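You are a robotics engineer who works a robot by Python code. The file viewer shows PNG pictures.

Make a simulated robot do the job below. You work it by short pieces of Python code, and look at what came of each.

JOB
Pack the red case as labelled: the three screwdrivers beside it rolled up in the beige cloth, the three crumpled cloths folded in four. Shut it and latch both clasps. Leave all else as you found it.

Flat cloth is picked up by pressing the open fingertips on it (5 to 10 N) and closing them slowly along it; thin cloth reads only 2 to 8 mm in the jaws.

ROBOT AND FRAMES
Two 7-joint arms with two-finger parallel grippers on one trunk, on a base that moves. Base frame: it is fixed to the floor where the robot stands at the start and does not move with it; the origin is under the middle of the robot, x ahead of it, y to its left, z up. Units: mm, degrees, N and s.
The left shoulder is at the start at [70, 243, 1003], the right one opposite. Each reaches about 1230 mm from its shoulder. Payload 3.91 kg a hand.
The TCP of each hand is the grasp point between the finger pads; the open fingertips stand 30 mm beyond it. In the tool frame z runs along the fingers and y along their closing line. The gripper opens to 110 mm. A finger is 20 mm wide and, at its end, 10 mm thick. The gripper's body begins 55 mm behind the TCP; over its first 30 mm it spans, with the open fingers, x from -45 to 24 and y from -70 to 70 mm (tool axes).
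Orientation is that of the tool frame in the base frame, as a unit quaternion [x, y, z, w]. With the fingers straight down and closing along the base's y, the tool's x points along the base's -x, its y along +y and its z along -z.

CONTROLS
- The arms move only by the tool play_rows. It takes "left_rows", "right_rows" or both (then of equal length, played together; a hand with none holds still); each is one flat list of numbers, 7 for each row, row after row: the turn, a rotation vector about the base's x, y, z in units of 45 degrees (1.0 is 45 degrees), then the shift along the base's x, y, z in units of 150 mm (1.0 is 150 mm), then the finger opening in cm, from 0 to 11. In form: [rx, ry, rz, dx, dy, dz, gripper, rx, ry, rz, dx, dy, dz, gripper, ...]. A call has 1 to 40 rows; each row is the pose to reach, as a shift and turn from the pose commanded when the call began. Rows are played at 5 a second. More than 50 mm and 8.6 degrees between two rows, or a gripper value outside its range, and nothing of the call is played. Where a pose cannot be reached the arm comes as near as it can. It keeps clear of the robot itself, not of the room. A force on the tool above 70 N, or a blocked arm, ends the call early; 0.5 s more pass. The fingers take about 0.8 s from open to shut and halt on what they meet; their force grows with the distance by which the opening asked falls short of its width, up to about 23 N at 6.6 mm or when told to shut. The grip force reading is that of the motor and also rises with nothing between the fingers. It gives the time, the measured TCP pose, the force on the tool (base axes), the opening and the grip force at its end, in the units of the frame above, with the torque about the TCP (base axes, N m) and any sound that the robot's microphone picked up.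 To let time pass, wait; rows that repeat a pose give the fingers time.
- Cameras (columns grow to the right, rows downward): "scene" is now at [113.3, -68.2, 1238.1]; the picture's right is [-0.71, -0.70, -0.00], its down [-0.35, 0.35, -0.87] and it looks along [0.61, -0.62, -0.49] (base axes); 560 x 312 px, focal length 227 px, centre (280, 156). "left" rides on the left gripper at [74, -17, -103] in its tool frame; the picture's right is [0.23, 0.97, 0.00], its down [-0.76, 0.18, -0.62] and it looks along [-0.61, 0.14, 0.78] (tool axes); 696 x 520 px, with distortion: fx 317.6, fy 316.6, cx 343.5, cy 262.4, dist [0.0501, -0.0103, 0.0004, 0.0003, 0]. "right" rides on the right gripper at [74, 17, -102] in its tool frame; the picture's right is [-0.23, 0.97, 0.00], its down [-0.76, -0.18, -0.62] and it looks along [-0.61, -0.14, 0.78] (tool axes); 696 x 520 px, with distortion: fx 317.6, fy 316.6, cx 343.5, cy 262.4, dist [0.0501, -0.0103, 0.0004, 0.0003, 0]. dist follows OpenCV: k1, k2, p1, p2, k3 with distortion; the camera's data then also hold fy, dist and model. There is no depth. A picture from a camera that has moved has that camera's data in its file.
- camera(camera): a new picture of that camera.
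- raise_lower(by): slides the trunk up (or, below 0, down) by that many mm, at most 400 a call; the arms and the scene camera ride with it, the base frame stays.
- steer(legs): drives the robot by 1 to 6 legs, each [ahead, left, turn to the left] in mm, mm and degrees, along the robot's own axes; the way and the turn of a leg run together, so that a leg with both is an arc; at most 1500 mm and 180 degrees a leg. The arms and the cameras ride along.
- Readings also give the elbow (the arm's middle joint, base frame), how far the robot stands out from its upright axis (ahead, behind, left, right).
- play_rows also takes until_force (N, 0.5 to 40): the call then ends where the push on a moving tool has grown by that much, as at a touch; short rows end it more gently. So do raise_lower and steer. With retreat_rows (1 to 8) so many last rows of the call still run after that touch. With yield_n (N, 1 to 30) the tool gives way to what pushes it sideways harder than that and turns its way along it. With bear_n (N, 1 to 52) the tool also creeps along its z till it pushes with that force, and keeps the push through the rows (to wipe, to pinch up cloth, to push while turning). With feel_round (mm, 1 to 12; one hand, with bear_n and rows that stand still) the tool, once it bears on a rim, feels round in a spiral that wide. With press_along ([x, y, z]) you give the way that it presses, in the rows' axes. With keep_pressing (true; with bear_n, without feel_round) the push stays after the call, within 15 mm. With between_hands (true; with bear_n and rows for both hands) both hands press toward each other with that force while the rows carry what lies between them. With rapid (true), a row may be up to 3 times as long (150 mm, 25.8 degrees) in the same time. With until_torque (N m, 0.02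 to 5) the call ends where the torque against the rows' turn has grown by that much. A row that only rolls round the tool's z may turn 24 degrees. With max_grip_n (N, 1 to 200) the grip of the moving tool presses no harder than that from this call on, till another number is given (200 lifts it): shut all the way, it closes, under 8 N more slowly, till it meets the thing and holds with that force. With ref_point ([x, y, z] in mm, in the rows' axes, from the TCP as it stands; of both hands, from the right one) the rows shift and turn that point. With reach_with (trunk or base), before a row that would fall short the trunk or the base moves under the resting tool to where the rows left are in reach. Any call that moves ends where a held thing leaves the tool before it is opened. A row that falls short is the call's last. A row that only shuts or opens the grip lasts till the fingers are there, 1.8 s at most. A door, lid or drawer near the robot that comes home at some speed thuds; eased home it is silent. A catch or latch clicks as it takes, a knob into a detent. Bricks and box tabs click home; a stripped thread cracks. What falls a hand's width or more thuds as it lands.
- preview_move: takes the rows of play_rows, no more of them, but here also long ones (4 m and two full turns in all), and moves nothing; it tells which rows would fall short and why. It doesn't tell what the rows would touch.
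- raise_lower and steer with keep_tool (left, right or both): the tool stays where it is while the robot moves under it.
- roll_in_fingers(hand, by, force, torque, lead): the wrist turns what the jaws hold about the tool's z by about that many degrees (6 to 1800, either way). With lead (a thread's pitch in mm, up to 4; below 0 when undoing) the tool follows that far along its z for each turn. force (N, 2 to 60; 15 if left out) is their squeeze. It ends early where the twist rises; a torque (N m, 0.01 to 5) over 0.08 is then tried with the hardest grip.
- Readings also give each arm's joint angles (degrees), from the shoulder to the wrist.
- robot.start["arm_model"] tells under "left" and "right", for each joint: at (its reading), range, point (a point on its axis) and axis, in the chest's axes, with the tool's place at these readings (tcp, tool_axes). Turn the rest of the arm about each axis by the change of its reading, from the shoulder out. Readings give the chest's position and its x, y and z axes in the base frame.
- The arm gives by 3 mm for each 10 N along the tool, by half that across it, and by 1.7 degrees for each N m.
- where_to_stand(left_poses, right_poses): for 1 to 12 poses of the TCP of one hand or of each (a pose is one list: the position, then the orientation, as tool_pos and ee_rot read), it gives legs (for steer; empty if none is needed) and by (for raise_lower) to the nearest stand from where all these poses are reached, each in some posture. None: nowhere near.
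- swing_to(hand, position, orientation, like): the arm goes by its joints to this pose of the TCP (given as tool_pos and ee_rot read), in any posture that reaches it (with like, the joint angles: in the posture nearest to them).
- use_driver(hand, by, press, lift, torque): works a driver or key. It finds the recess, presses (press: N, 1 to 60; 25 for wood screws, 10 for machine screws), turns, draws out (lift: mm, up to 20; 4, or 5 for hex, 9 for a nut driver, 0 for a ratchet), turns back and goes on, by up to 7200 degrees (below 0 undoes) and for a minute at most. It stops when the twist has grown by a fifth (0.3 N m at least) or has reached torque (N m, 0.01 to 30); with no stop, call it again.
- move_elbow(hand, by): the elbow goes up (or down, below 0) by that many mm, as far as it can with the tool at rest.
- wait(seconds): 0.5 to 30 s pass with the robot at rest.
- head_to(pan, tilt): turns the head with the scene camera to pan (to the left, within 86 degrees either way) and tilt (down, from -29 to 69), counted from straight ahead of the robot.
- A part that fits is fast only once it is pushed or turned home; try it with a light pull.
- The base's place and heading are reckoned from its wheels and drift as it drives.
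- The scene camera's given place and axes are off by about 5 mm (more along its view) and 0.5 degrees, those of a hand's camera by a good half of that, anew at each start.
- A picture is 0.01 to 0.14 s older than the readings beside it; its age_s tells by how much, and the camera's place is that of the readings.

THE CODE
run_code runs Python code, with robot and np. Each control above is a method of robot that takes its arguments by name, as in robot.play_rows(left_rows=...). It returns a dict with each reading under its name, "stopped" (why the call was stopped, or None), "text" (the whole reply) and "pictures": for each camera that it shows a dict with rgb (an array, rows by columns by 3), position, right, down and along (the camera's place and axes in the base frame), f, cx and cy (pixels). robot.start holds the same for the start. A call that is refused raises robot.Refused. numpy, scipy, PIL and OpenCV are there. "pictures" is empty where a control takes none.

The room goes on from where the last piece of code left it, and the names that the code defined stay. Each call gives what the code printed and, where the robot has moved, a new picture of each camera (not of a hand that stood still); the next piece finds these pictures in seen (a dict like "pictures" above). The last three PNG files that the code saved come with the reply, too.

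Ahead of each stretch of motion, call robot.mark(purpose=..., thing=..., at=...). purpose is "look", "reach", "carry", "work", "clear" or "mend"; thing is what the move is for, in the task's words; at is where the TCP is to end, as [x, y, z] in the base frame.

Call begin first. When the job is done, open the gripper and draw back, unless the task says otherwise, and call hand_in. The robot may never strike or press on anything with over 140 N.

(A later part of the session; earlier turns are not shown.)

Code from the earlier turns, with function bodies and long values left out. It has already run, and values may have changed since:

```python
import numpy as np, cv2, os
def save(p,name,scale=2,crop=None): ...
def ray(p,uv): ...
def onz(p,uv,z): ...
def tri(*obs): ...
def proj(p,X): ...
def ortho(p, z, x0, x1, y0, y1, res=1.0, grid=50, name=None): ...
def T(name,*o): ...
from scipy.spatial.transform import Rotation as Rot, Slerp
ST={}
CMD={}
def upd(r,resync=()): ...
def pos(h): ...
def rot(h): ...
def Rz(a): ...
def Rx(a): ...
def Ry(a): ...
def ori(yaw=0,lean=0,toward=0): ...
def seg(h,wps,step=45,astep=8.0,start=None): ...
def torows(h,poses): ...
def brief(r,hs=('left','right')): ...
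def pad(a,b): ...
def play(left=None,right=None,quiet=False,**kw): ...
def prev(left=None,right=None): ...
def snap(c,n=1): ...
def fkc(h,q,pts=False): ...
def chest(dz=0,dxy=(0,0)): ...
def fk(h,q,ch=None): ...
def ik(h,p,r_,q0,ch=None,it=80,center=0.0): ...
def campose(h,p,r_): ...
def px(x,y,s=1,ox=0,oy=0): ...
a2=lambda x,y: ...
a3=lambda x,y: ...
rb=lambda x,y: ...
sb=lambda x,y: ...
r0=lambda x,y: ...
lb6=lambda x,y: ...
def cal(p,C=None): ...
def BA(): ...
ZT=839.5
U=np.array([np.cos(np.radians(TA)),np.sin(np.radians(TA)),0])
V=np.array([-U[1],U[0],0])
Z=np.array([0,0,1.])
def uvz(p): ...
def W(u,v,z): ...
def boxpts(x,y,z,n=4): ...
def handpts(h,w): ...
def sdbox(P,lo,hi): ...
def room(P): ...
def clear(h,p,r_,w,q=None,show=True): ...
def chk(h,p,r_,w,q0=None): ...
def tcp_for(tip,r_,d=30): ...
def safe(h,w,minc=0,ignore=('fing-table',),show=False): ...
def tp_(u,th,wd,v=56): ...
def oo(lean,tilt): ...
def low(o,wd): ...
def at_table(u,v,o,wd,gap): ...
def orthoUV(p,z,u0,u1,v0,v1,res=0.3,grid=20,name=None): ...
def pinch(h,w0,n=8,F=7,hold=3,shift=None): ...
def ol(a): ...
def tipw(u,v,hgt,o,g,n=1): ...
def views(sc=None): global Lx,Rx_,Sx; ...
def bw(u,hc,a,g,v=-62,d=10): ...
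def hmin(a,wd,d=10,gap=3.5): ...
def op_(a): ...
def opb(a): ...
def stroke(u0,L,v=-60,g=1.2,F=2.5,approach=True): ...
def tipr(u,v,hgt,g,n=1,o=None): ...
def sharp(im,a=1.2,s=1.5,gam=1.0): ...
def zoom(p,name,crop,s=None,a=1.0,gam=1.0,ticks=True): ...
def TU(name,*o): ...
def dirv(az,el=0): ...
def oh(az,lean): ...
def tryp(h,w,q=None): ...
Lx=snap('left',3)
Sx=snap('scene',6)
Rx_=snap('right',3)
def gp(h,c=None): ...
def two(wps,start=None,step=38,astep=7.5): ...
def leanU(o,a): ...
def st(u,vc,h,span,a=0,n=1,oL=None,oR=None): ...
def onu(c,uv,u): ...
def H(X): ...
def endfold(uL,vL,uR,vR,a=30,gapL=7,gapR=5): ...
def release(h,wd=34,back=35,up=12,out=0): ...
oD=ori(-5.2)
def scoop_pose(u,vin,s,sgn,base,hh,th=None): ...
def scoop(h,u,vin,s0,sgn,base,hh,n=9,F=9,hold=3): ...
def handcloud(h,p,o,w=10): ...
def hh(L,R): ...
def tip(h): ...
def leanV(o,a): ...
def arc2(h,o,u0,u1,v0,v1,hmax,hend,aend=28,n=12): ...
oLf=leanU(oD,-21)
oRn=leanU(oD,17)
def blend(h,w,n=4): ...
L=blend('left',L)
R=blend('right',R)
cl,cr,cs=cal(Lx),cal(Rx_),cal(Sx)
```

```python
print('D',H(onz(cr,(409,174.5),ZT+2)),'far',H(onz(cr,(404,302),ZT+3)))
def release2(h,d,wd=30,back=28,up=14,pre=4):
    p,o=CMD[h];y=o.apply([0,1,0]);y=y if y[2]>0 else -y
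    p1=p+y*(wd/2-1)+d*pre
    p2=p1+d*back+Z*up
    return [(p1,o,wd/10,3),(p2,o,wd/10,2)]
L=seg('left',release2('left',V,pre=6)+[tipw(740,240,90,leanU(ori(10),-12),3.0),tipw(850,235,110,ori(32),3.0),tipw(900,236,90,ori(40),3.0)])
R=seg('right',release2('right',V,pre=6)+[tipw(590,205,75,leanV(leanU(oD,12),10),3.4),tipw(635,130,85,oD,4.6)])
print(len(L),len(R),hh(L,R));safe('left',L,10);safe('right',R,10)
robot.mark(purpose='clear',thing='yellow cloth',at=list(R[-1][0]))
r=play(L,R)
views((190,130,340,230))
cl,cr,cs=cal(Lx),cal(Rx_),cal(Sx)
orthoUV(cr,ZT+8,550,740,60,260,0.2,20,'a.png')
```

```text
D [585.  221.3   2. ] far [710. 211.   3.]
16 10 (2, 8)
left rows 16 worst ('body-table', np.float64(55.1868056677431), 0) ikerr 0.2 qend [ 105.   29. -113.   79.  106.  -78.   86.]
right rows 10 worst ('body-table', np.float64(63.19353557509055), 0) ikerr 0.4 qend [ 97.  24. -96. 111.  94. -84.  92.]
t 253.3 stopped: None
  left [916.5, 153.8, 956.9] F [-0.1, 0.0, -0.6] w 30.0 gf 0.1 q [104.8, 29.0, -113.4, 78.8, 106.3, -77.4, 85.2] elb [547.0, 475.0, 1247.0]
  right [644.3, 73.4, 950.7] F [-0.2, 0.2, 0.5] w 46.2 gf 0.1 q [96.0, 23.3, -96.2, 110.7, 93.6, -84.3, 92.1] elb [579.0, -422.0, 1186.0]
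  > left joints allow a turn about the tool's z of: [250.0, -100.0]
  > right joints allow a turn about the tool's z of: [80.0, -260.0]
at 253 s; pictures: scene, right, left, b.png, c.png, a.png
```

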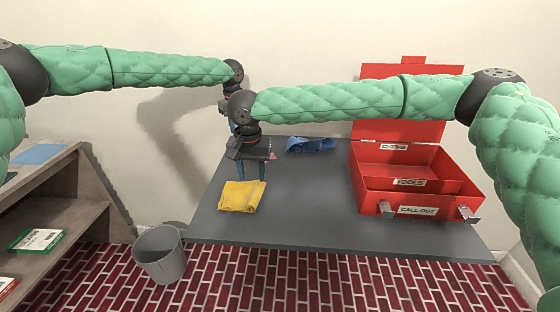

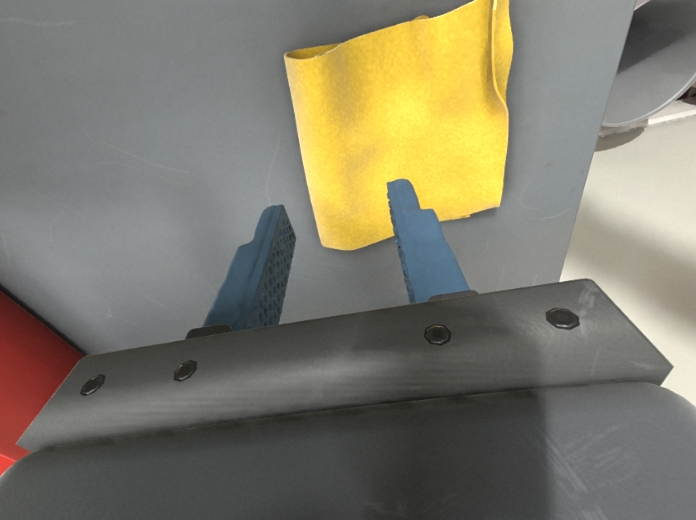

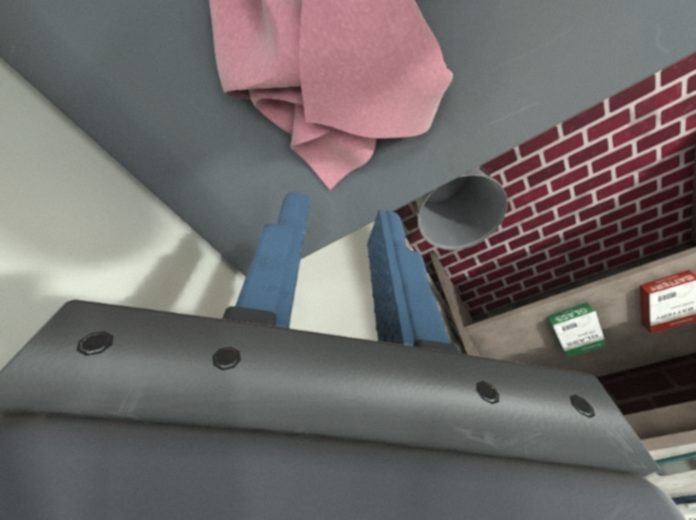

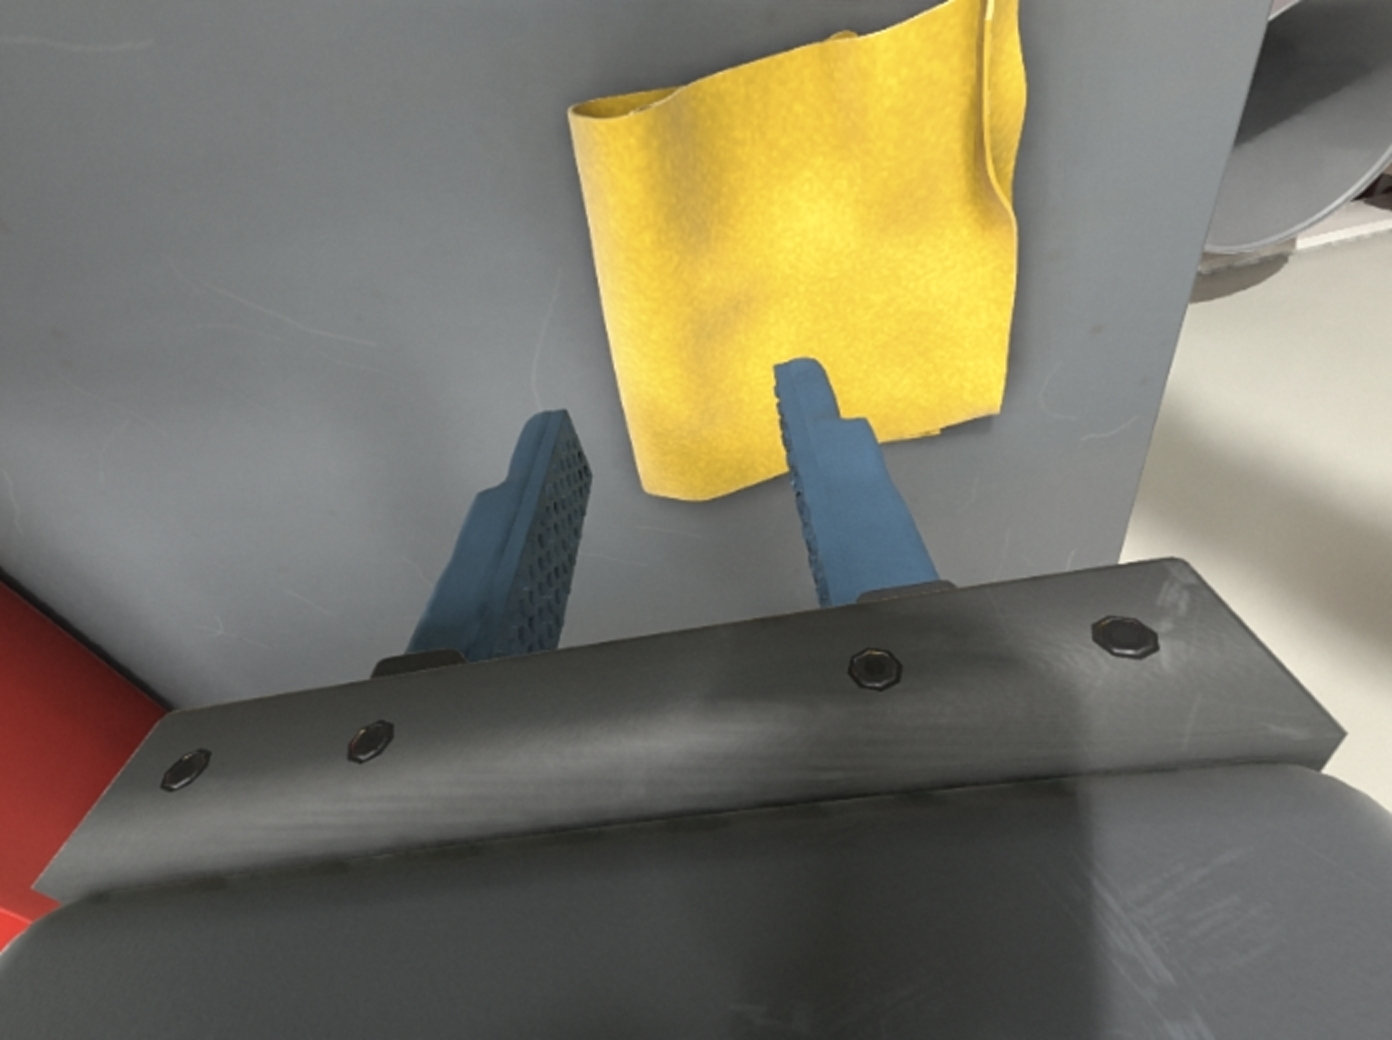

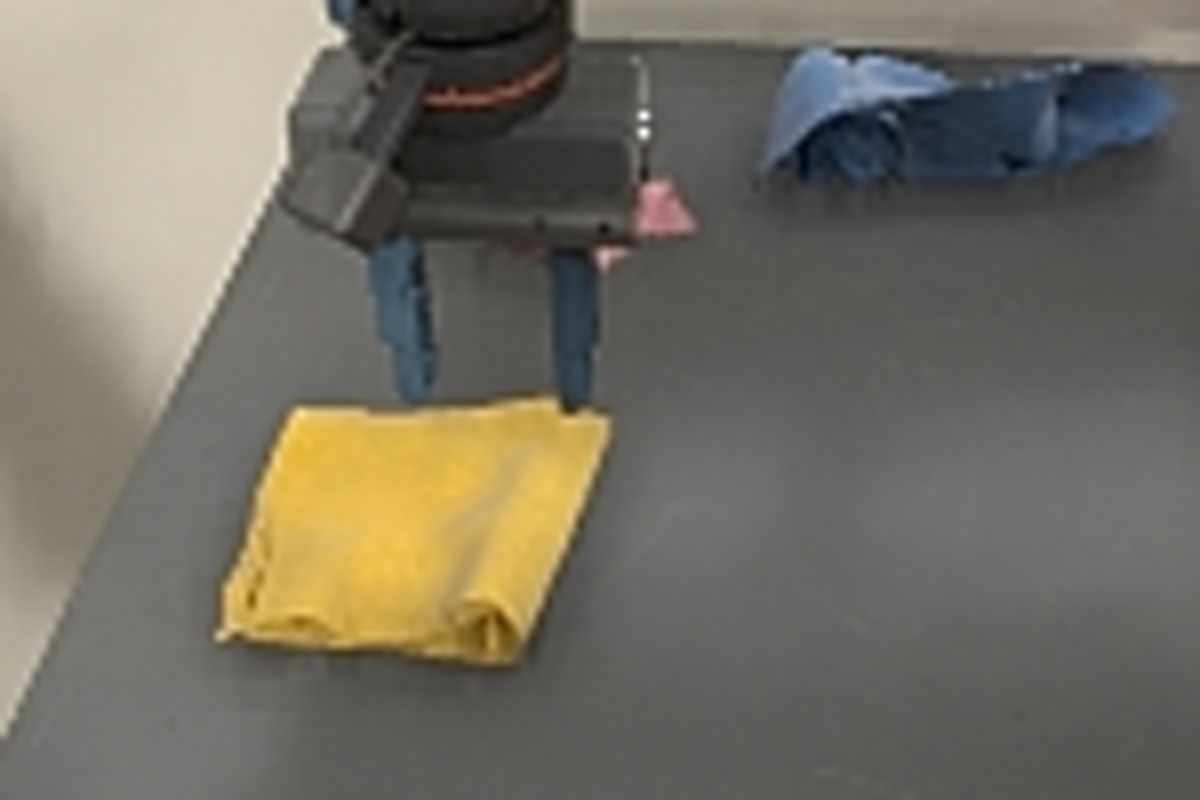

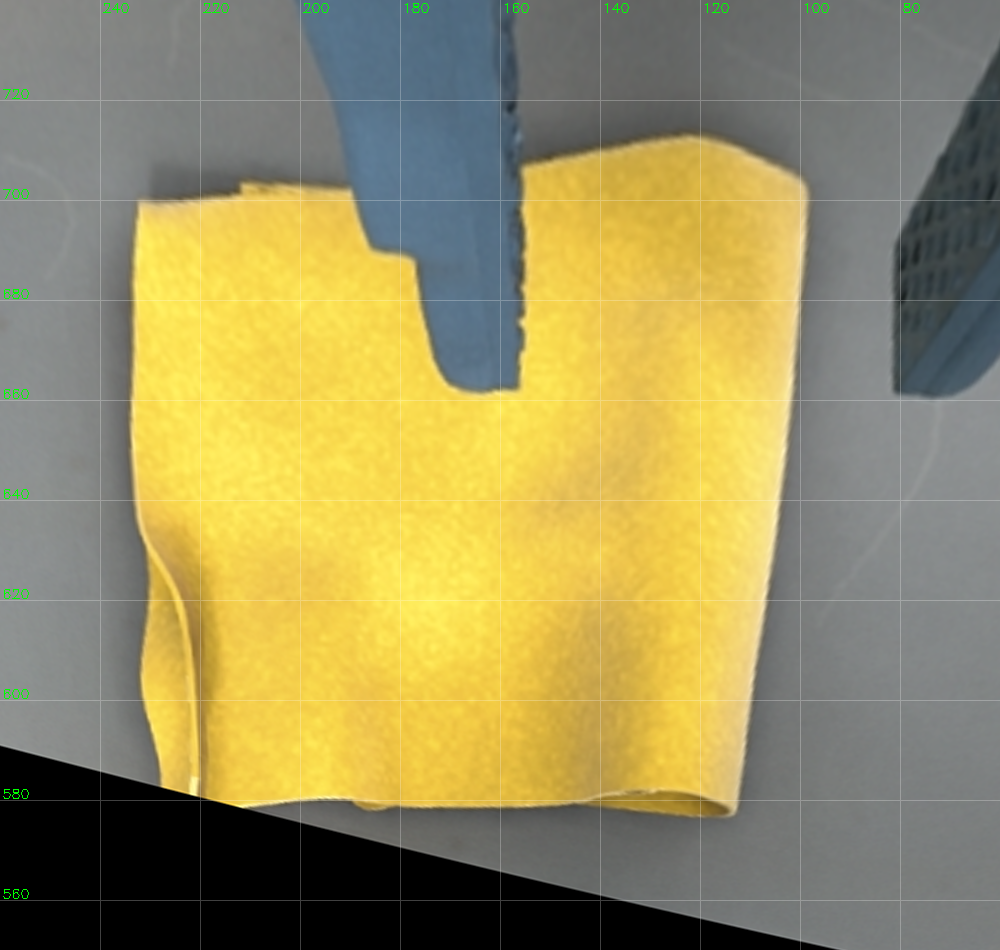

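```python
oS=ori(-8)
def scoop3(u,vin,s0,sgn,base,hh,n=9,hold=2,stack=6.5,thmax=9):
    f=lambda s:scoop_pose(u,vin,s,sgn,base,hh,min(thmax,np.degrees(np.arctan(stack/(s+10)))))
    return [f(s0)]*hold+[f(s0*(1-(i+1)/n)) for i in range(n)]
w=scoop3(645,143,47,1,oS,8)
R=seg('right',[(w[0][0]+Z*30,w[0][1],w[0][2],2),w[0]+(2,)])
safe('right',R+w,10)
robot.mark(purpose='reach',thing='yellow cloth',at=list(w[0][0]))
r=play(right=R)
r=play(right=w,bear_n=5)
print(tip('right'))
views((190,130,340,230));zoom(Rx_,'a.png',(240,60,500,330),a=1.3,gam=1.2)
```

```text
right rows 15 worst ('body-table', np.float64(80.35136797052621), 8) ikerr 0.2 qend [ 89.  26. -97. 111.  87. -74.  94.]
t 254.5 stopped: None
  right [651.9, 57.4, 875.0] F [-0.1, 0.2, 0.3] w 46.2 gf 0.0 q [90.1, 26.8, -98.2, 111.6, 87.2, -76.1, 93.1] elb [569.0, -453.0, 1131.0]
  > right joints allow a turn about the tool's z of: [80.0, -260.0]
t 257.1 stopped: None
  right [654.7, 79.6, 875.7] F [-0.4, -1.4, 5.8] w 6.9 gf 11.3 q [89.0, 25.4, -97.0, 110.4, 86.5, -74.5, 93.6] elb [574.0, -441.0, 1123.0]
  > right joints allow a turn about the tool's z of: [80.0, -260.0]
[644.8 143.3   6.6]
at 257 s; pictures: scene, right, b.png, c.png, a.png
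```

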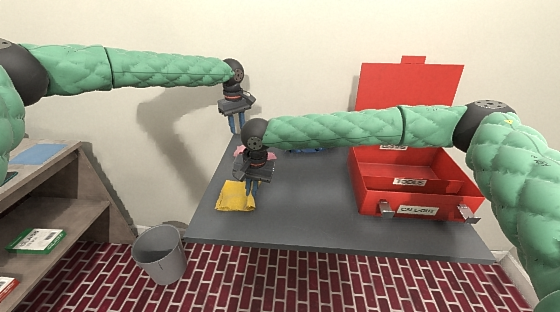

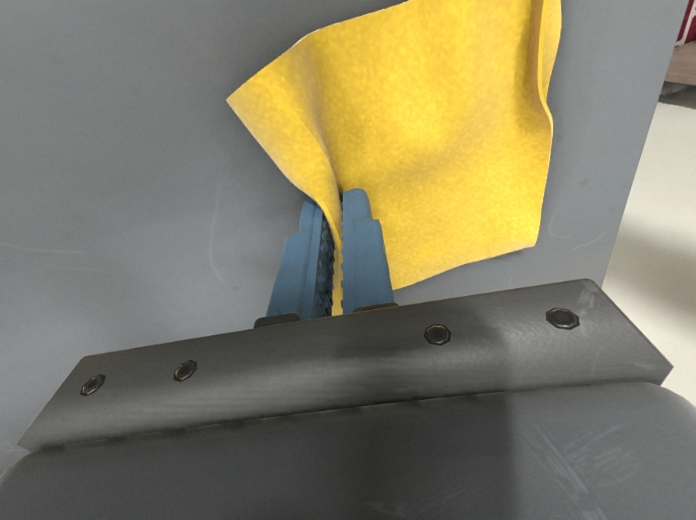

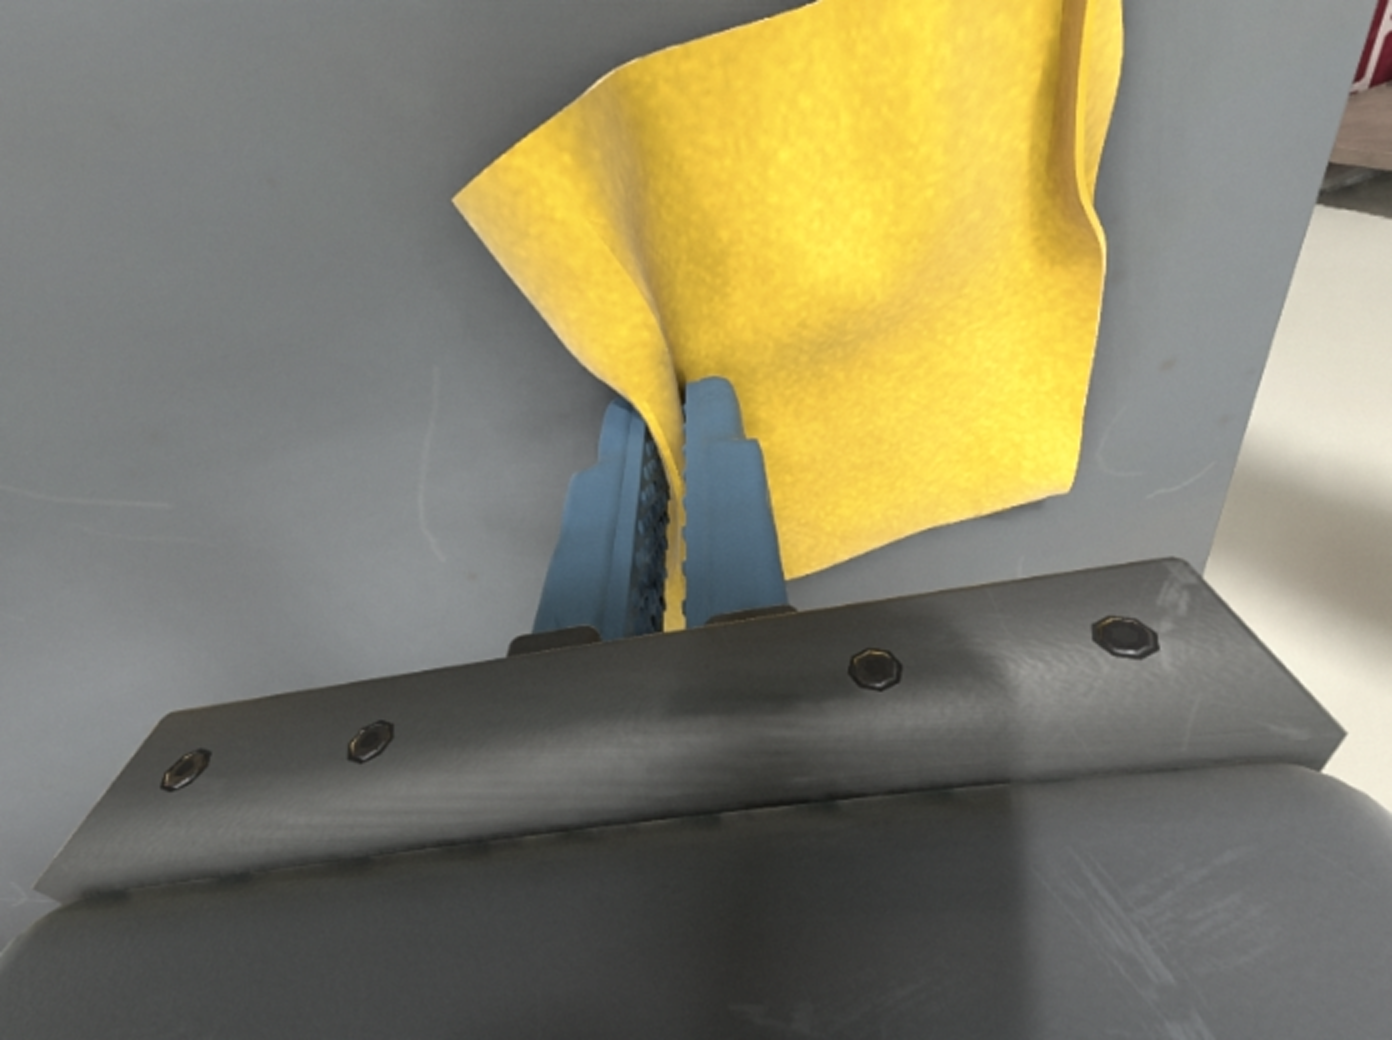

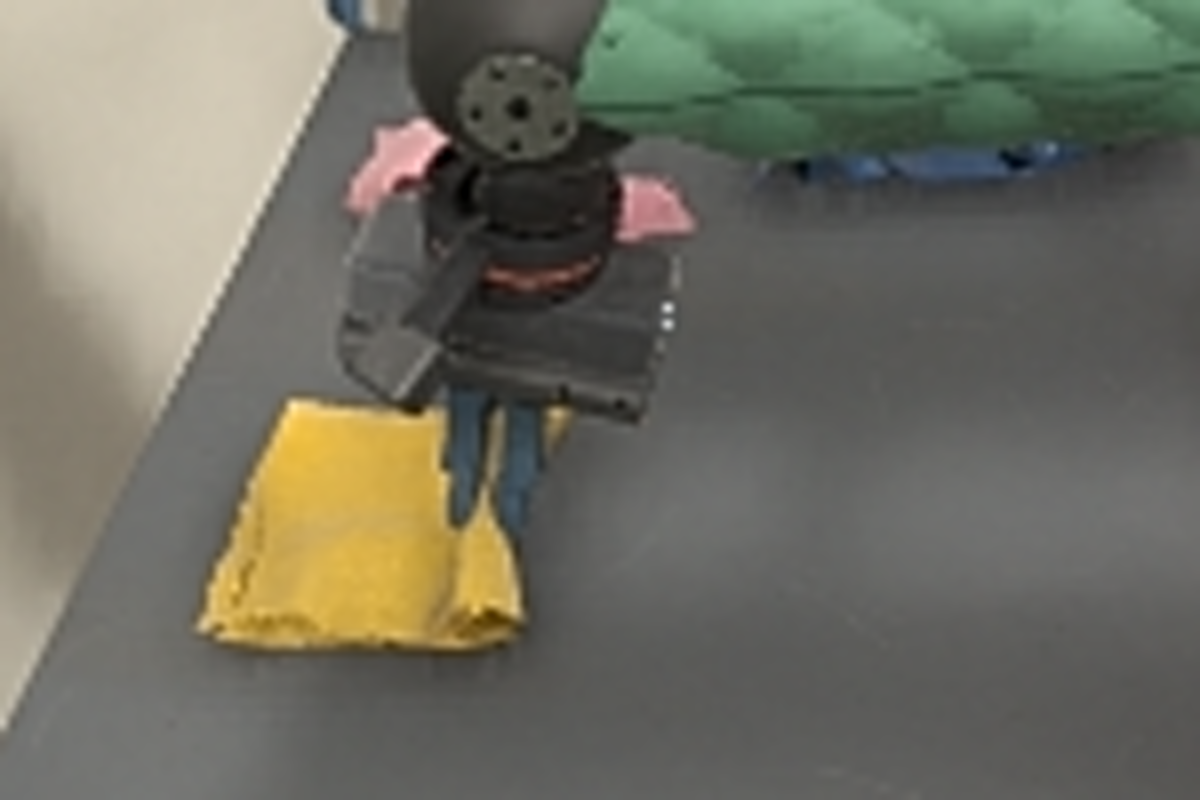

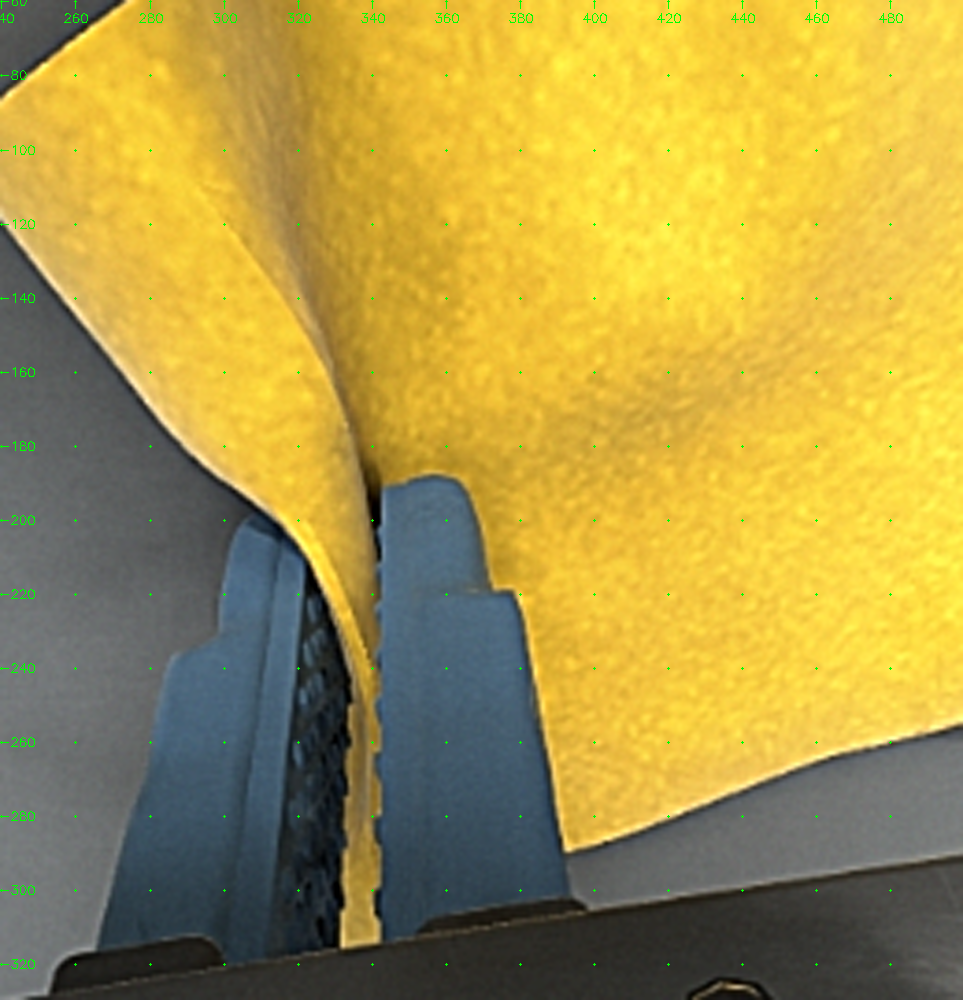

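```python
R=seg('right',[tipw(645,148,40,oS,0,2),tipw(655,135,130,oS,0,3),tipw(700,0,215,oS,0,4),tipw(735,-110,225,oS,0,3)])
safe('right',R,10);print(hh([CMD['left']+(3,)],R))
robot.mark(purpose='carry',thing='yellow cloth',at=list(tipw(757,-365,15,oS,0)[0]))
r=play(right=R)
views((270,90,490,240))
```

```text
right rows 12 worst ('body-table', np.float64(103.28626130980808), 0) ikerr 0.0 qend [103.  46. -91. 108. 102. -95.  71.]
(104, 5)
t 260.5 stopped: None
  right [722.4, -176.9, 1092.6] F [-0.2, 0.2, 0.4] w 4.6 gf 6.0 q [103.1, 45.5, -90.6, 108.1, 101.6, -95.5, 71.0] elb [465.0, -602.0, 1228.0]
  > right joints allow a turn about the tool's z of: [100.0, -240.0]
at 261 s; pictures: scene, right, a.png, b.png, c.png
```

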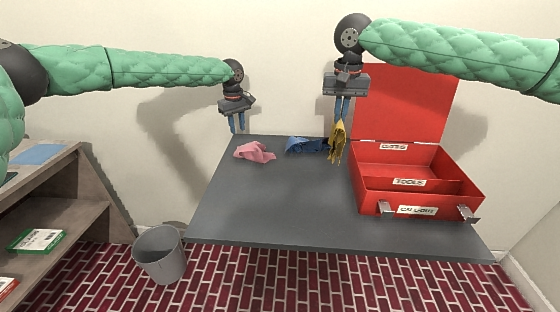

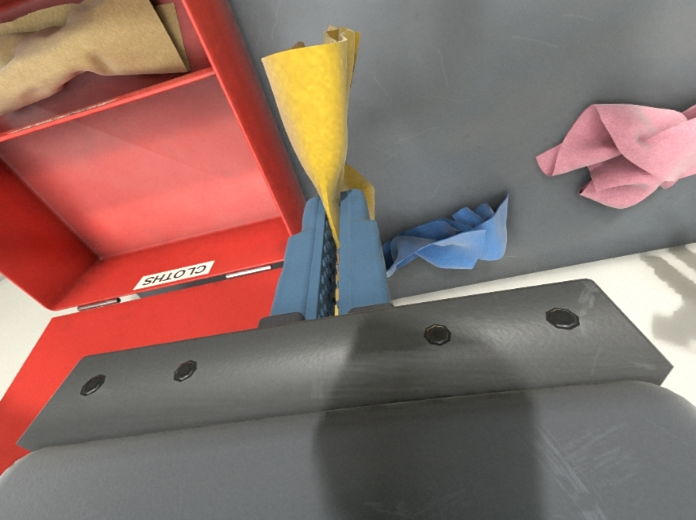

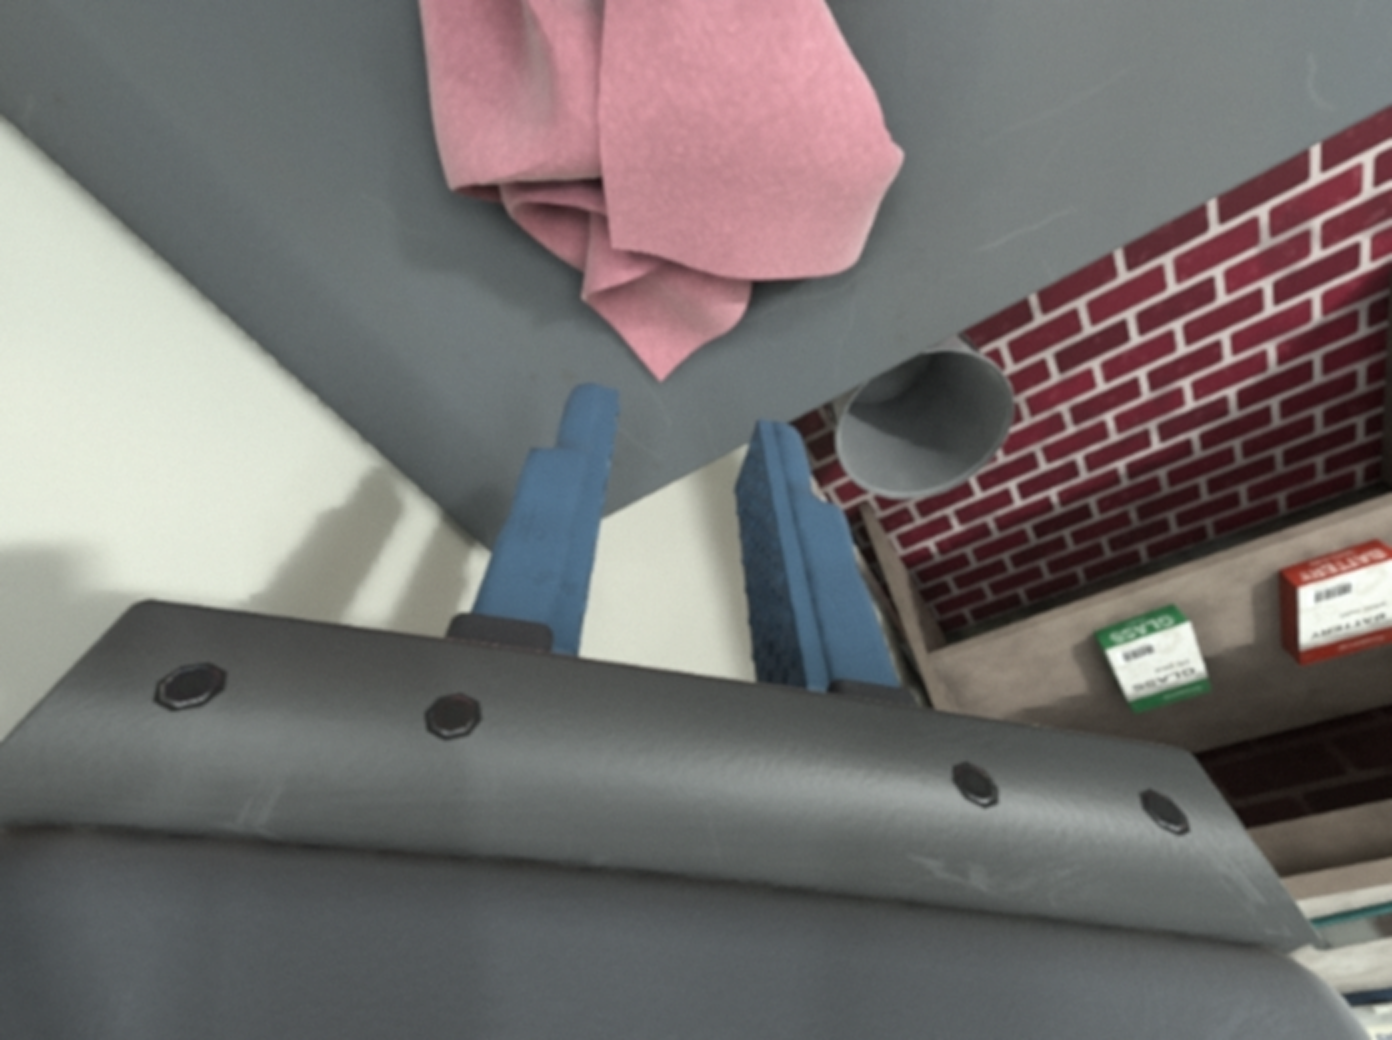

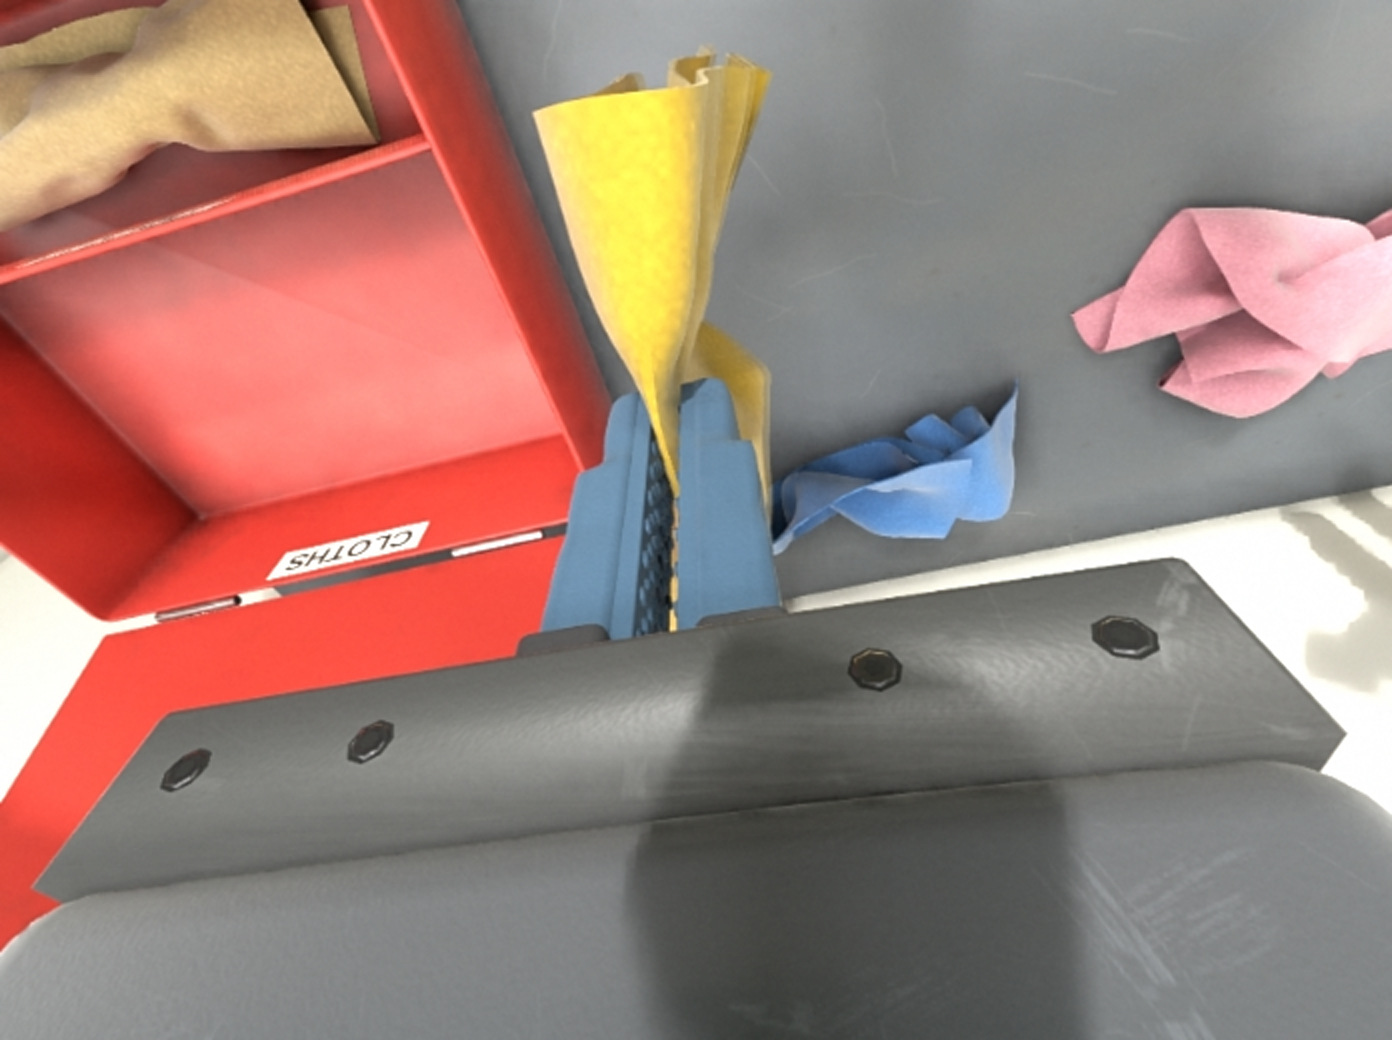

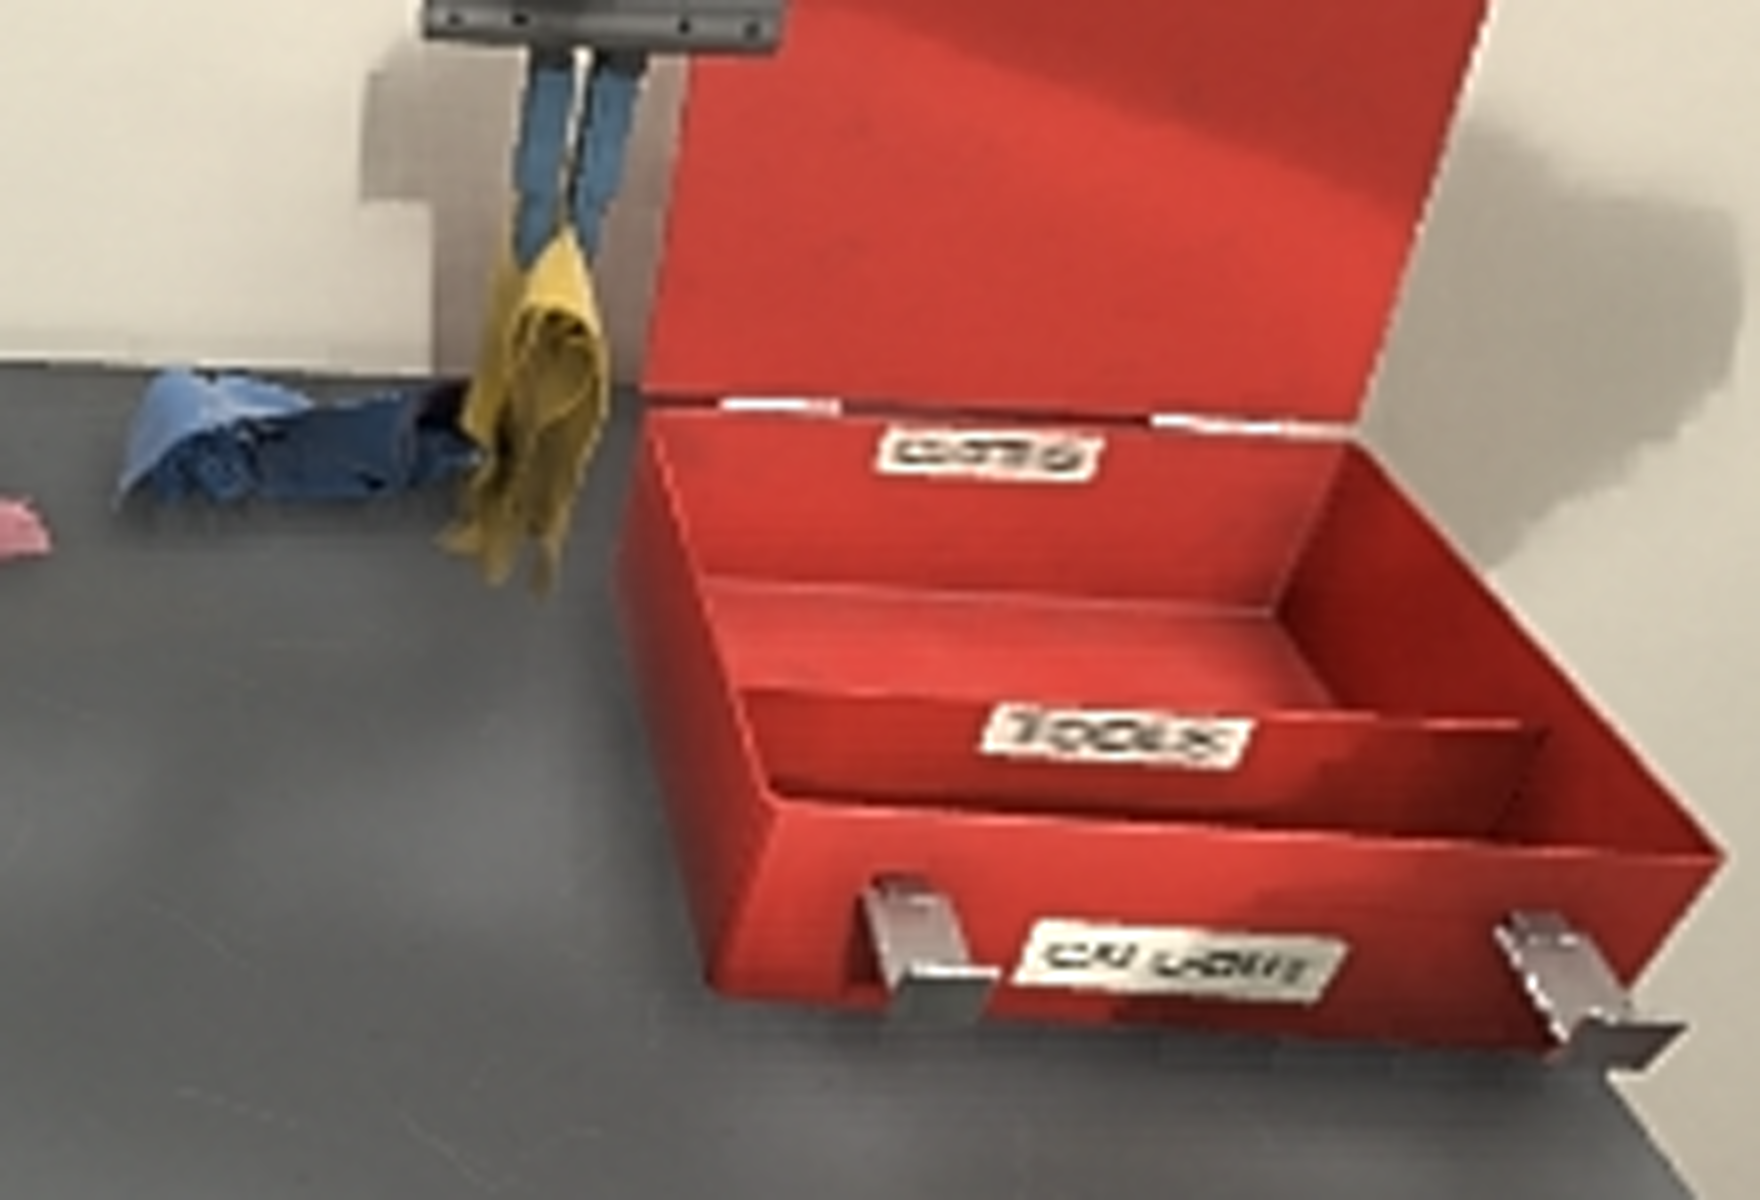

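```python
cl,cr,cs=cal(Lx),cal(Rx_),cal(Sx)
sp=lambda x,y:(270+x/8-.5,90+y/8-.5)
TU('bottom R',(cs,sp(541,595)),(cr,(318,37)))
TU('bottom M',(cs,sp(495,585)),(cr,(352,24)))
TU('bottom L',(cs,sp(443,545)),(cr,(384,36)))
TU('spine near',(cs,sp(600,350)),(cr,(267,56)))
print(tip('right'))
for n_,uv in dict(fl_backR=(100,258),fl_backL=(283,218)).items(): print(n_,H(onz(cr,uv,ZT+3)))
print('div',H(onz(cr,(215,71),925)),H(onz(cr,(0,139),925)),'rimBR',H(onz(cr,(51,309),940)))
print('scene floor back R',H(onz(cs,sp(1275,612),ZT+3)), 'div',H(onz(cs,sp(745,692),925)),H(onz(cs,sp(1540,728),925)))
BLUE_R2=Rx_
zoom(Rx_,'a.png',(240,0,420,260),a=1.3,gam=1.2);zoom(snap('right',6),'b.png',(375,170,525,290),a=1.3,gam=1.0)
```

```text
bottom R uvh [ 674.9 -111.8  120.3] [3.5, 3.5]
bottom M uvh [673.9 -92.7 125.2] [5.5, 5.5]
bottom L uvh [683.9 -75.5 134.8] [3.9, 3.9]
spine near uvh [ 671.7 -119.1  223.6] [0.0, 0.0]
[ 735. -110.  225.]
fl_backR [ 833.6 -483.6    3. ]
fl_backL [ 842.9 -220.6    3. ]
div [ 675.4 -189.2   85.5] [ 673.2 -378.1   85.5] rimBR [ 832.6 -476.7  100.5]
scene floor back R [ 844.4 -486.5    3. ] div [ 667.7 -193.2   85.5] [ 670.1 -472.    85.5]
at 263 s; pictures: a.png, b.png
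```

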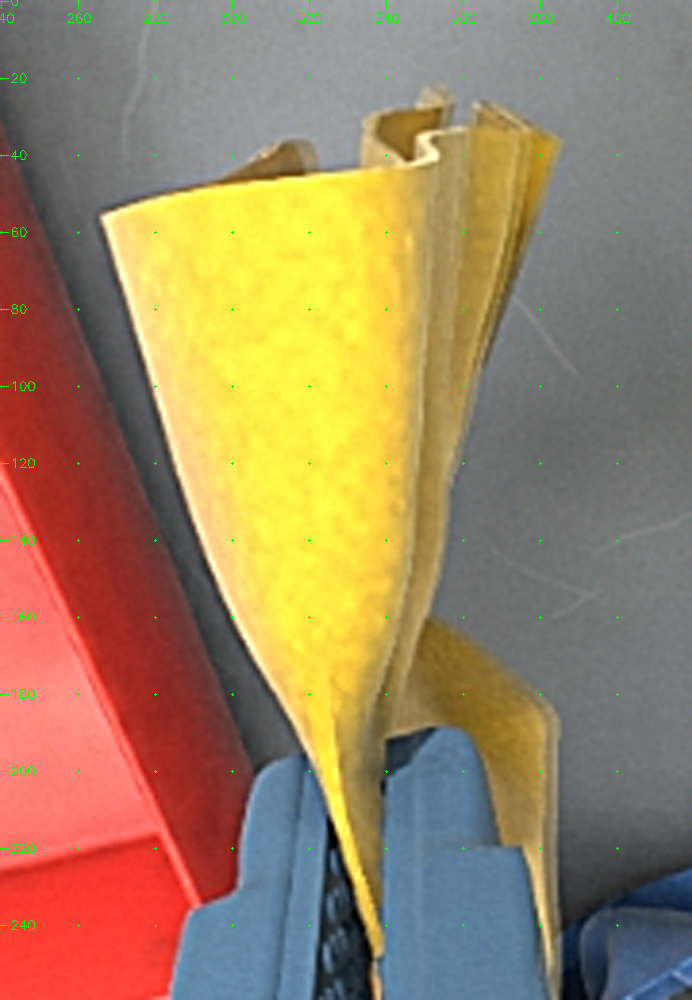

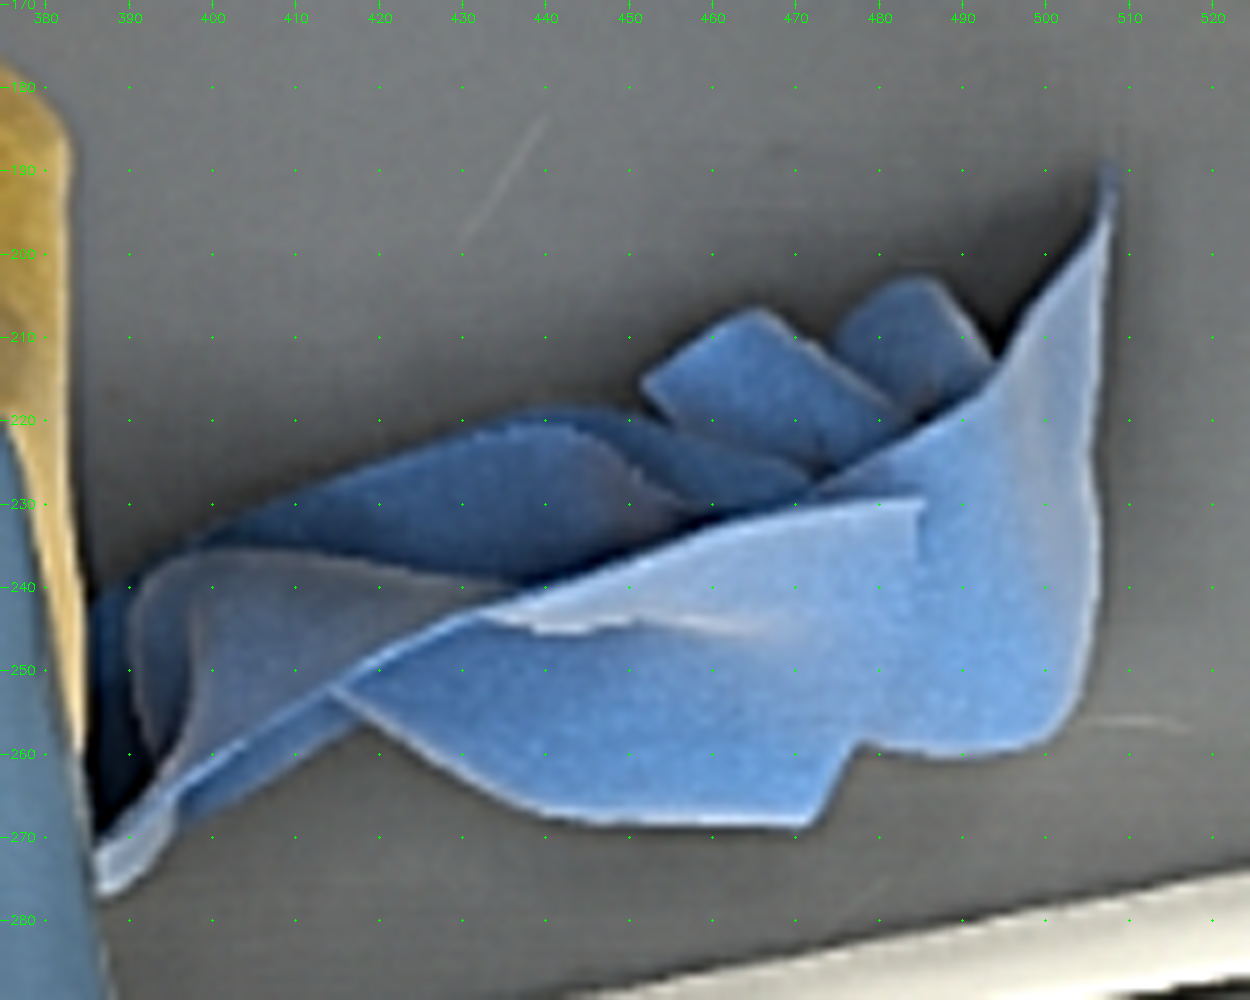

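```python
oS2=ori(-7)
R=seg('right',[tipw(752,-225,228,oS2,0,3),tipw(755,-265,195,oS2,0,2),tipw(755,-300,115,oS2,0,3),tipw(755,-350,88,oS2,0,3),tipw(755,-400,55,oS2,0,3),tipw(755,-438,25,oS2,0,3)])
print(tryp('right',R))
q=ST['right_joint angles']
for p_,o_,g_ in R: q,e,P=ik('right',p_,o_,q)
clear('right',R[-1][0],R[-1][1],5,q)
prev(right=R)
```

```text
(array([ 92.,  72., -98., 105.,  89., -84.,  40.]), 0, 'fing-case', -47, 4, array([ 276., -744., 1137.]))
    [('fing-case', -47), ('body-case', 10), ('fing-table', 25), ('wrist-case', 40), ('body-lid', 45)]
every row is in reach
at 263 s; pictures: scene
```

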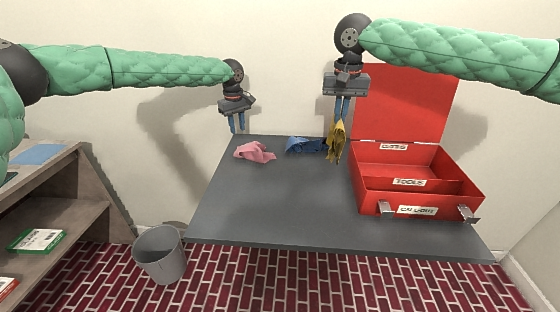

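```python
safe('right',R,5,ignore=('fing-table','fing-case'))
r=play(right=R)
views((330,120,490,240))
```

```text
right rows 17 worst ('body-case', np.float64(9.5), 16) ikerr 0.4 qend [ 92.  72. -98. 105.  89. -84.  40.]
t 266.4 stopped: None
  right [711.9, -505.2, 892.7] F [-0.1, 0.4, 0.9] w 4.6 gf 5.9 q [91.1, 71.6, -97.0, 104.6, 88.8, -84.4, 39.8] elb [276.0, -744.0, 1134.0]
  > right joints allow a turn about the tool's z of: [130.0, -210.0]
at 266 s; pictures: scene, right, a.png, b.png, c.png
```

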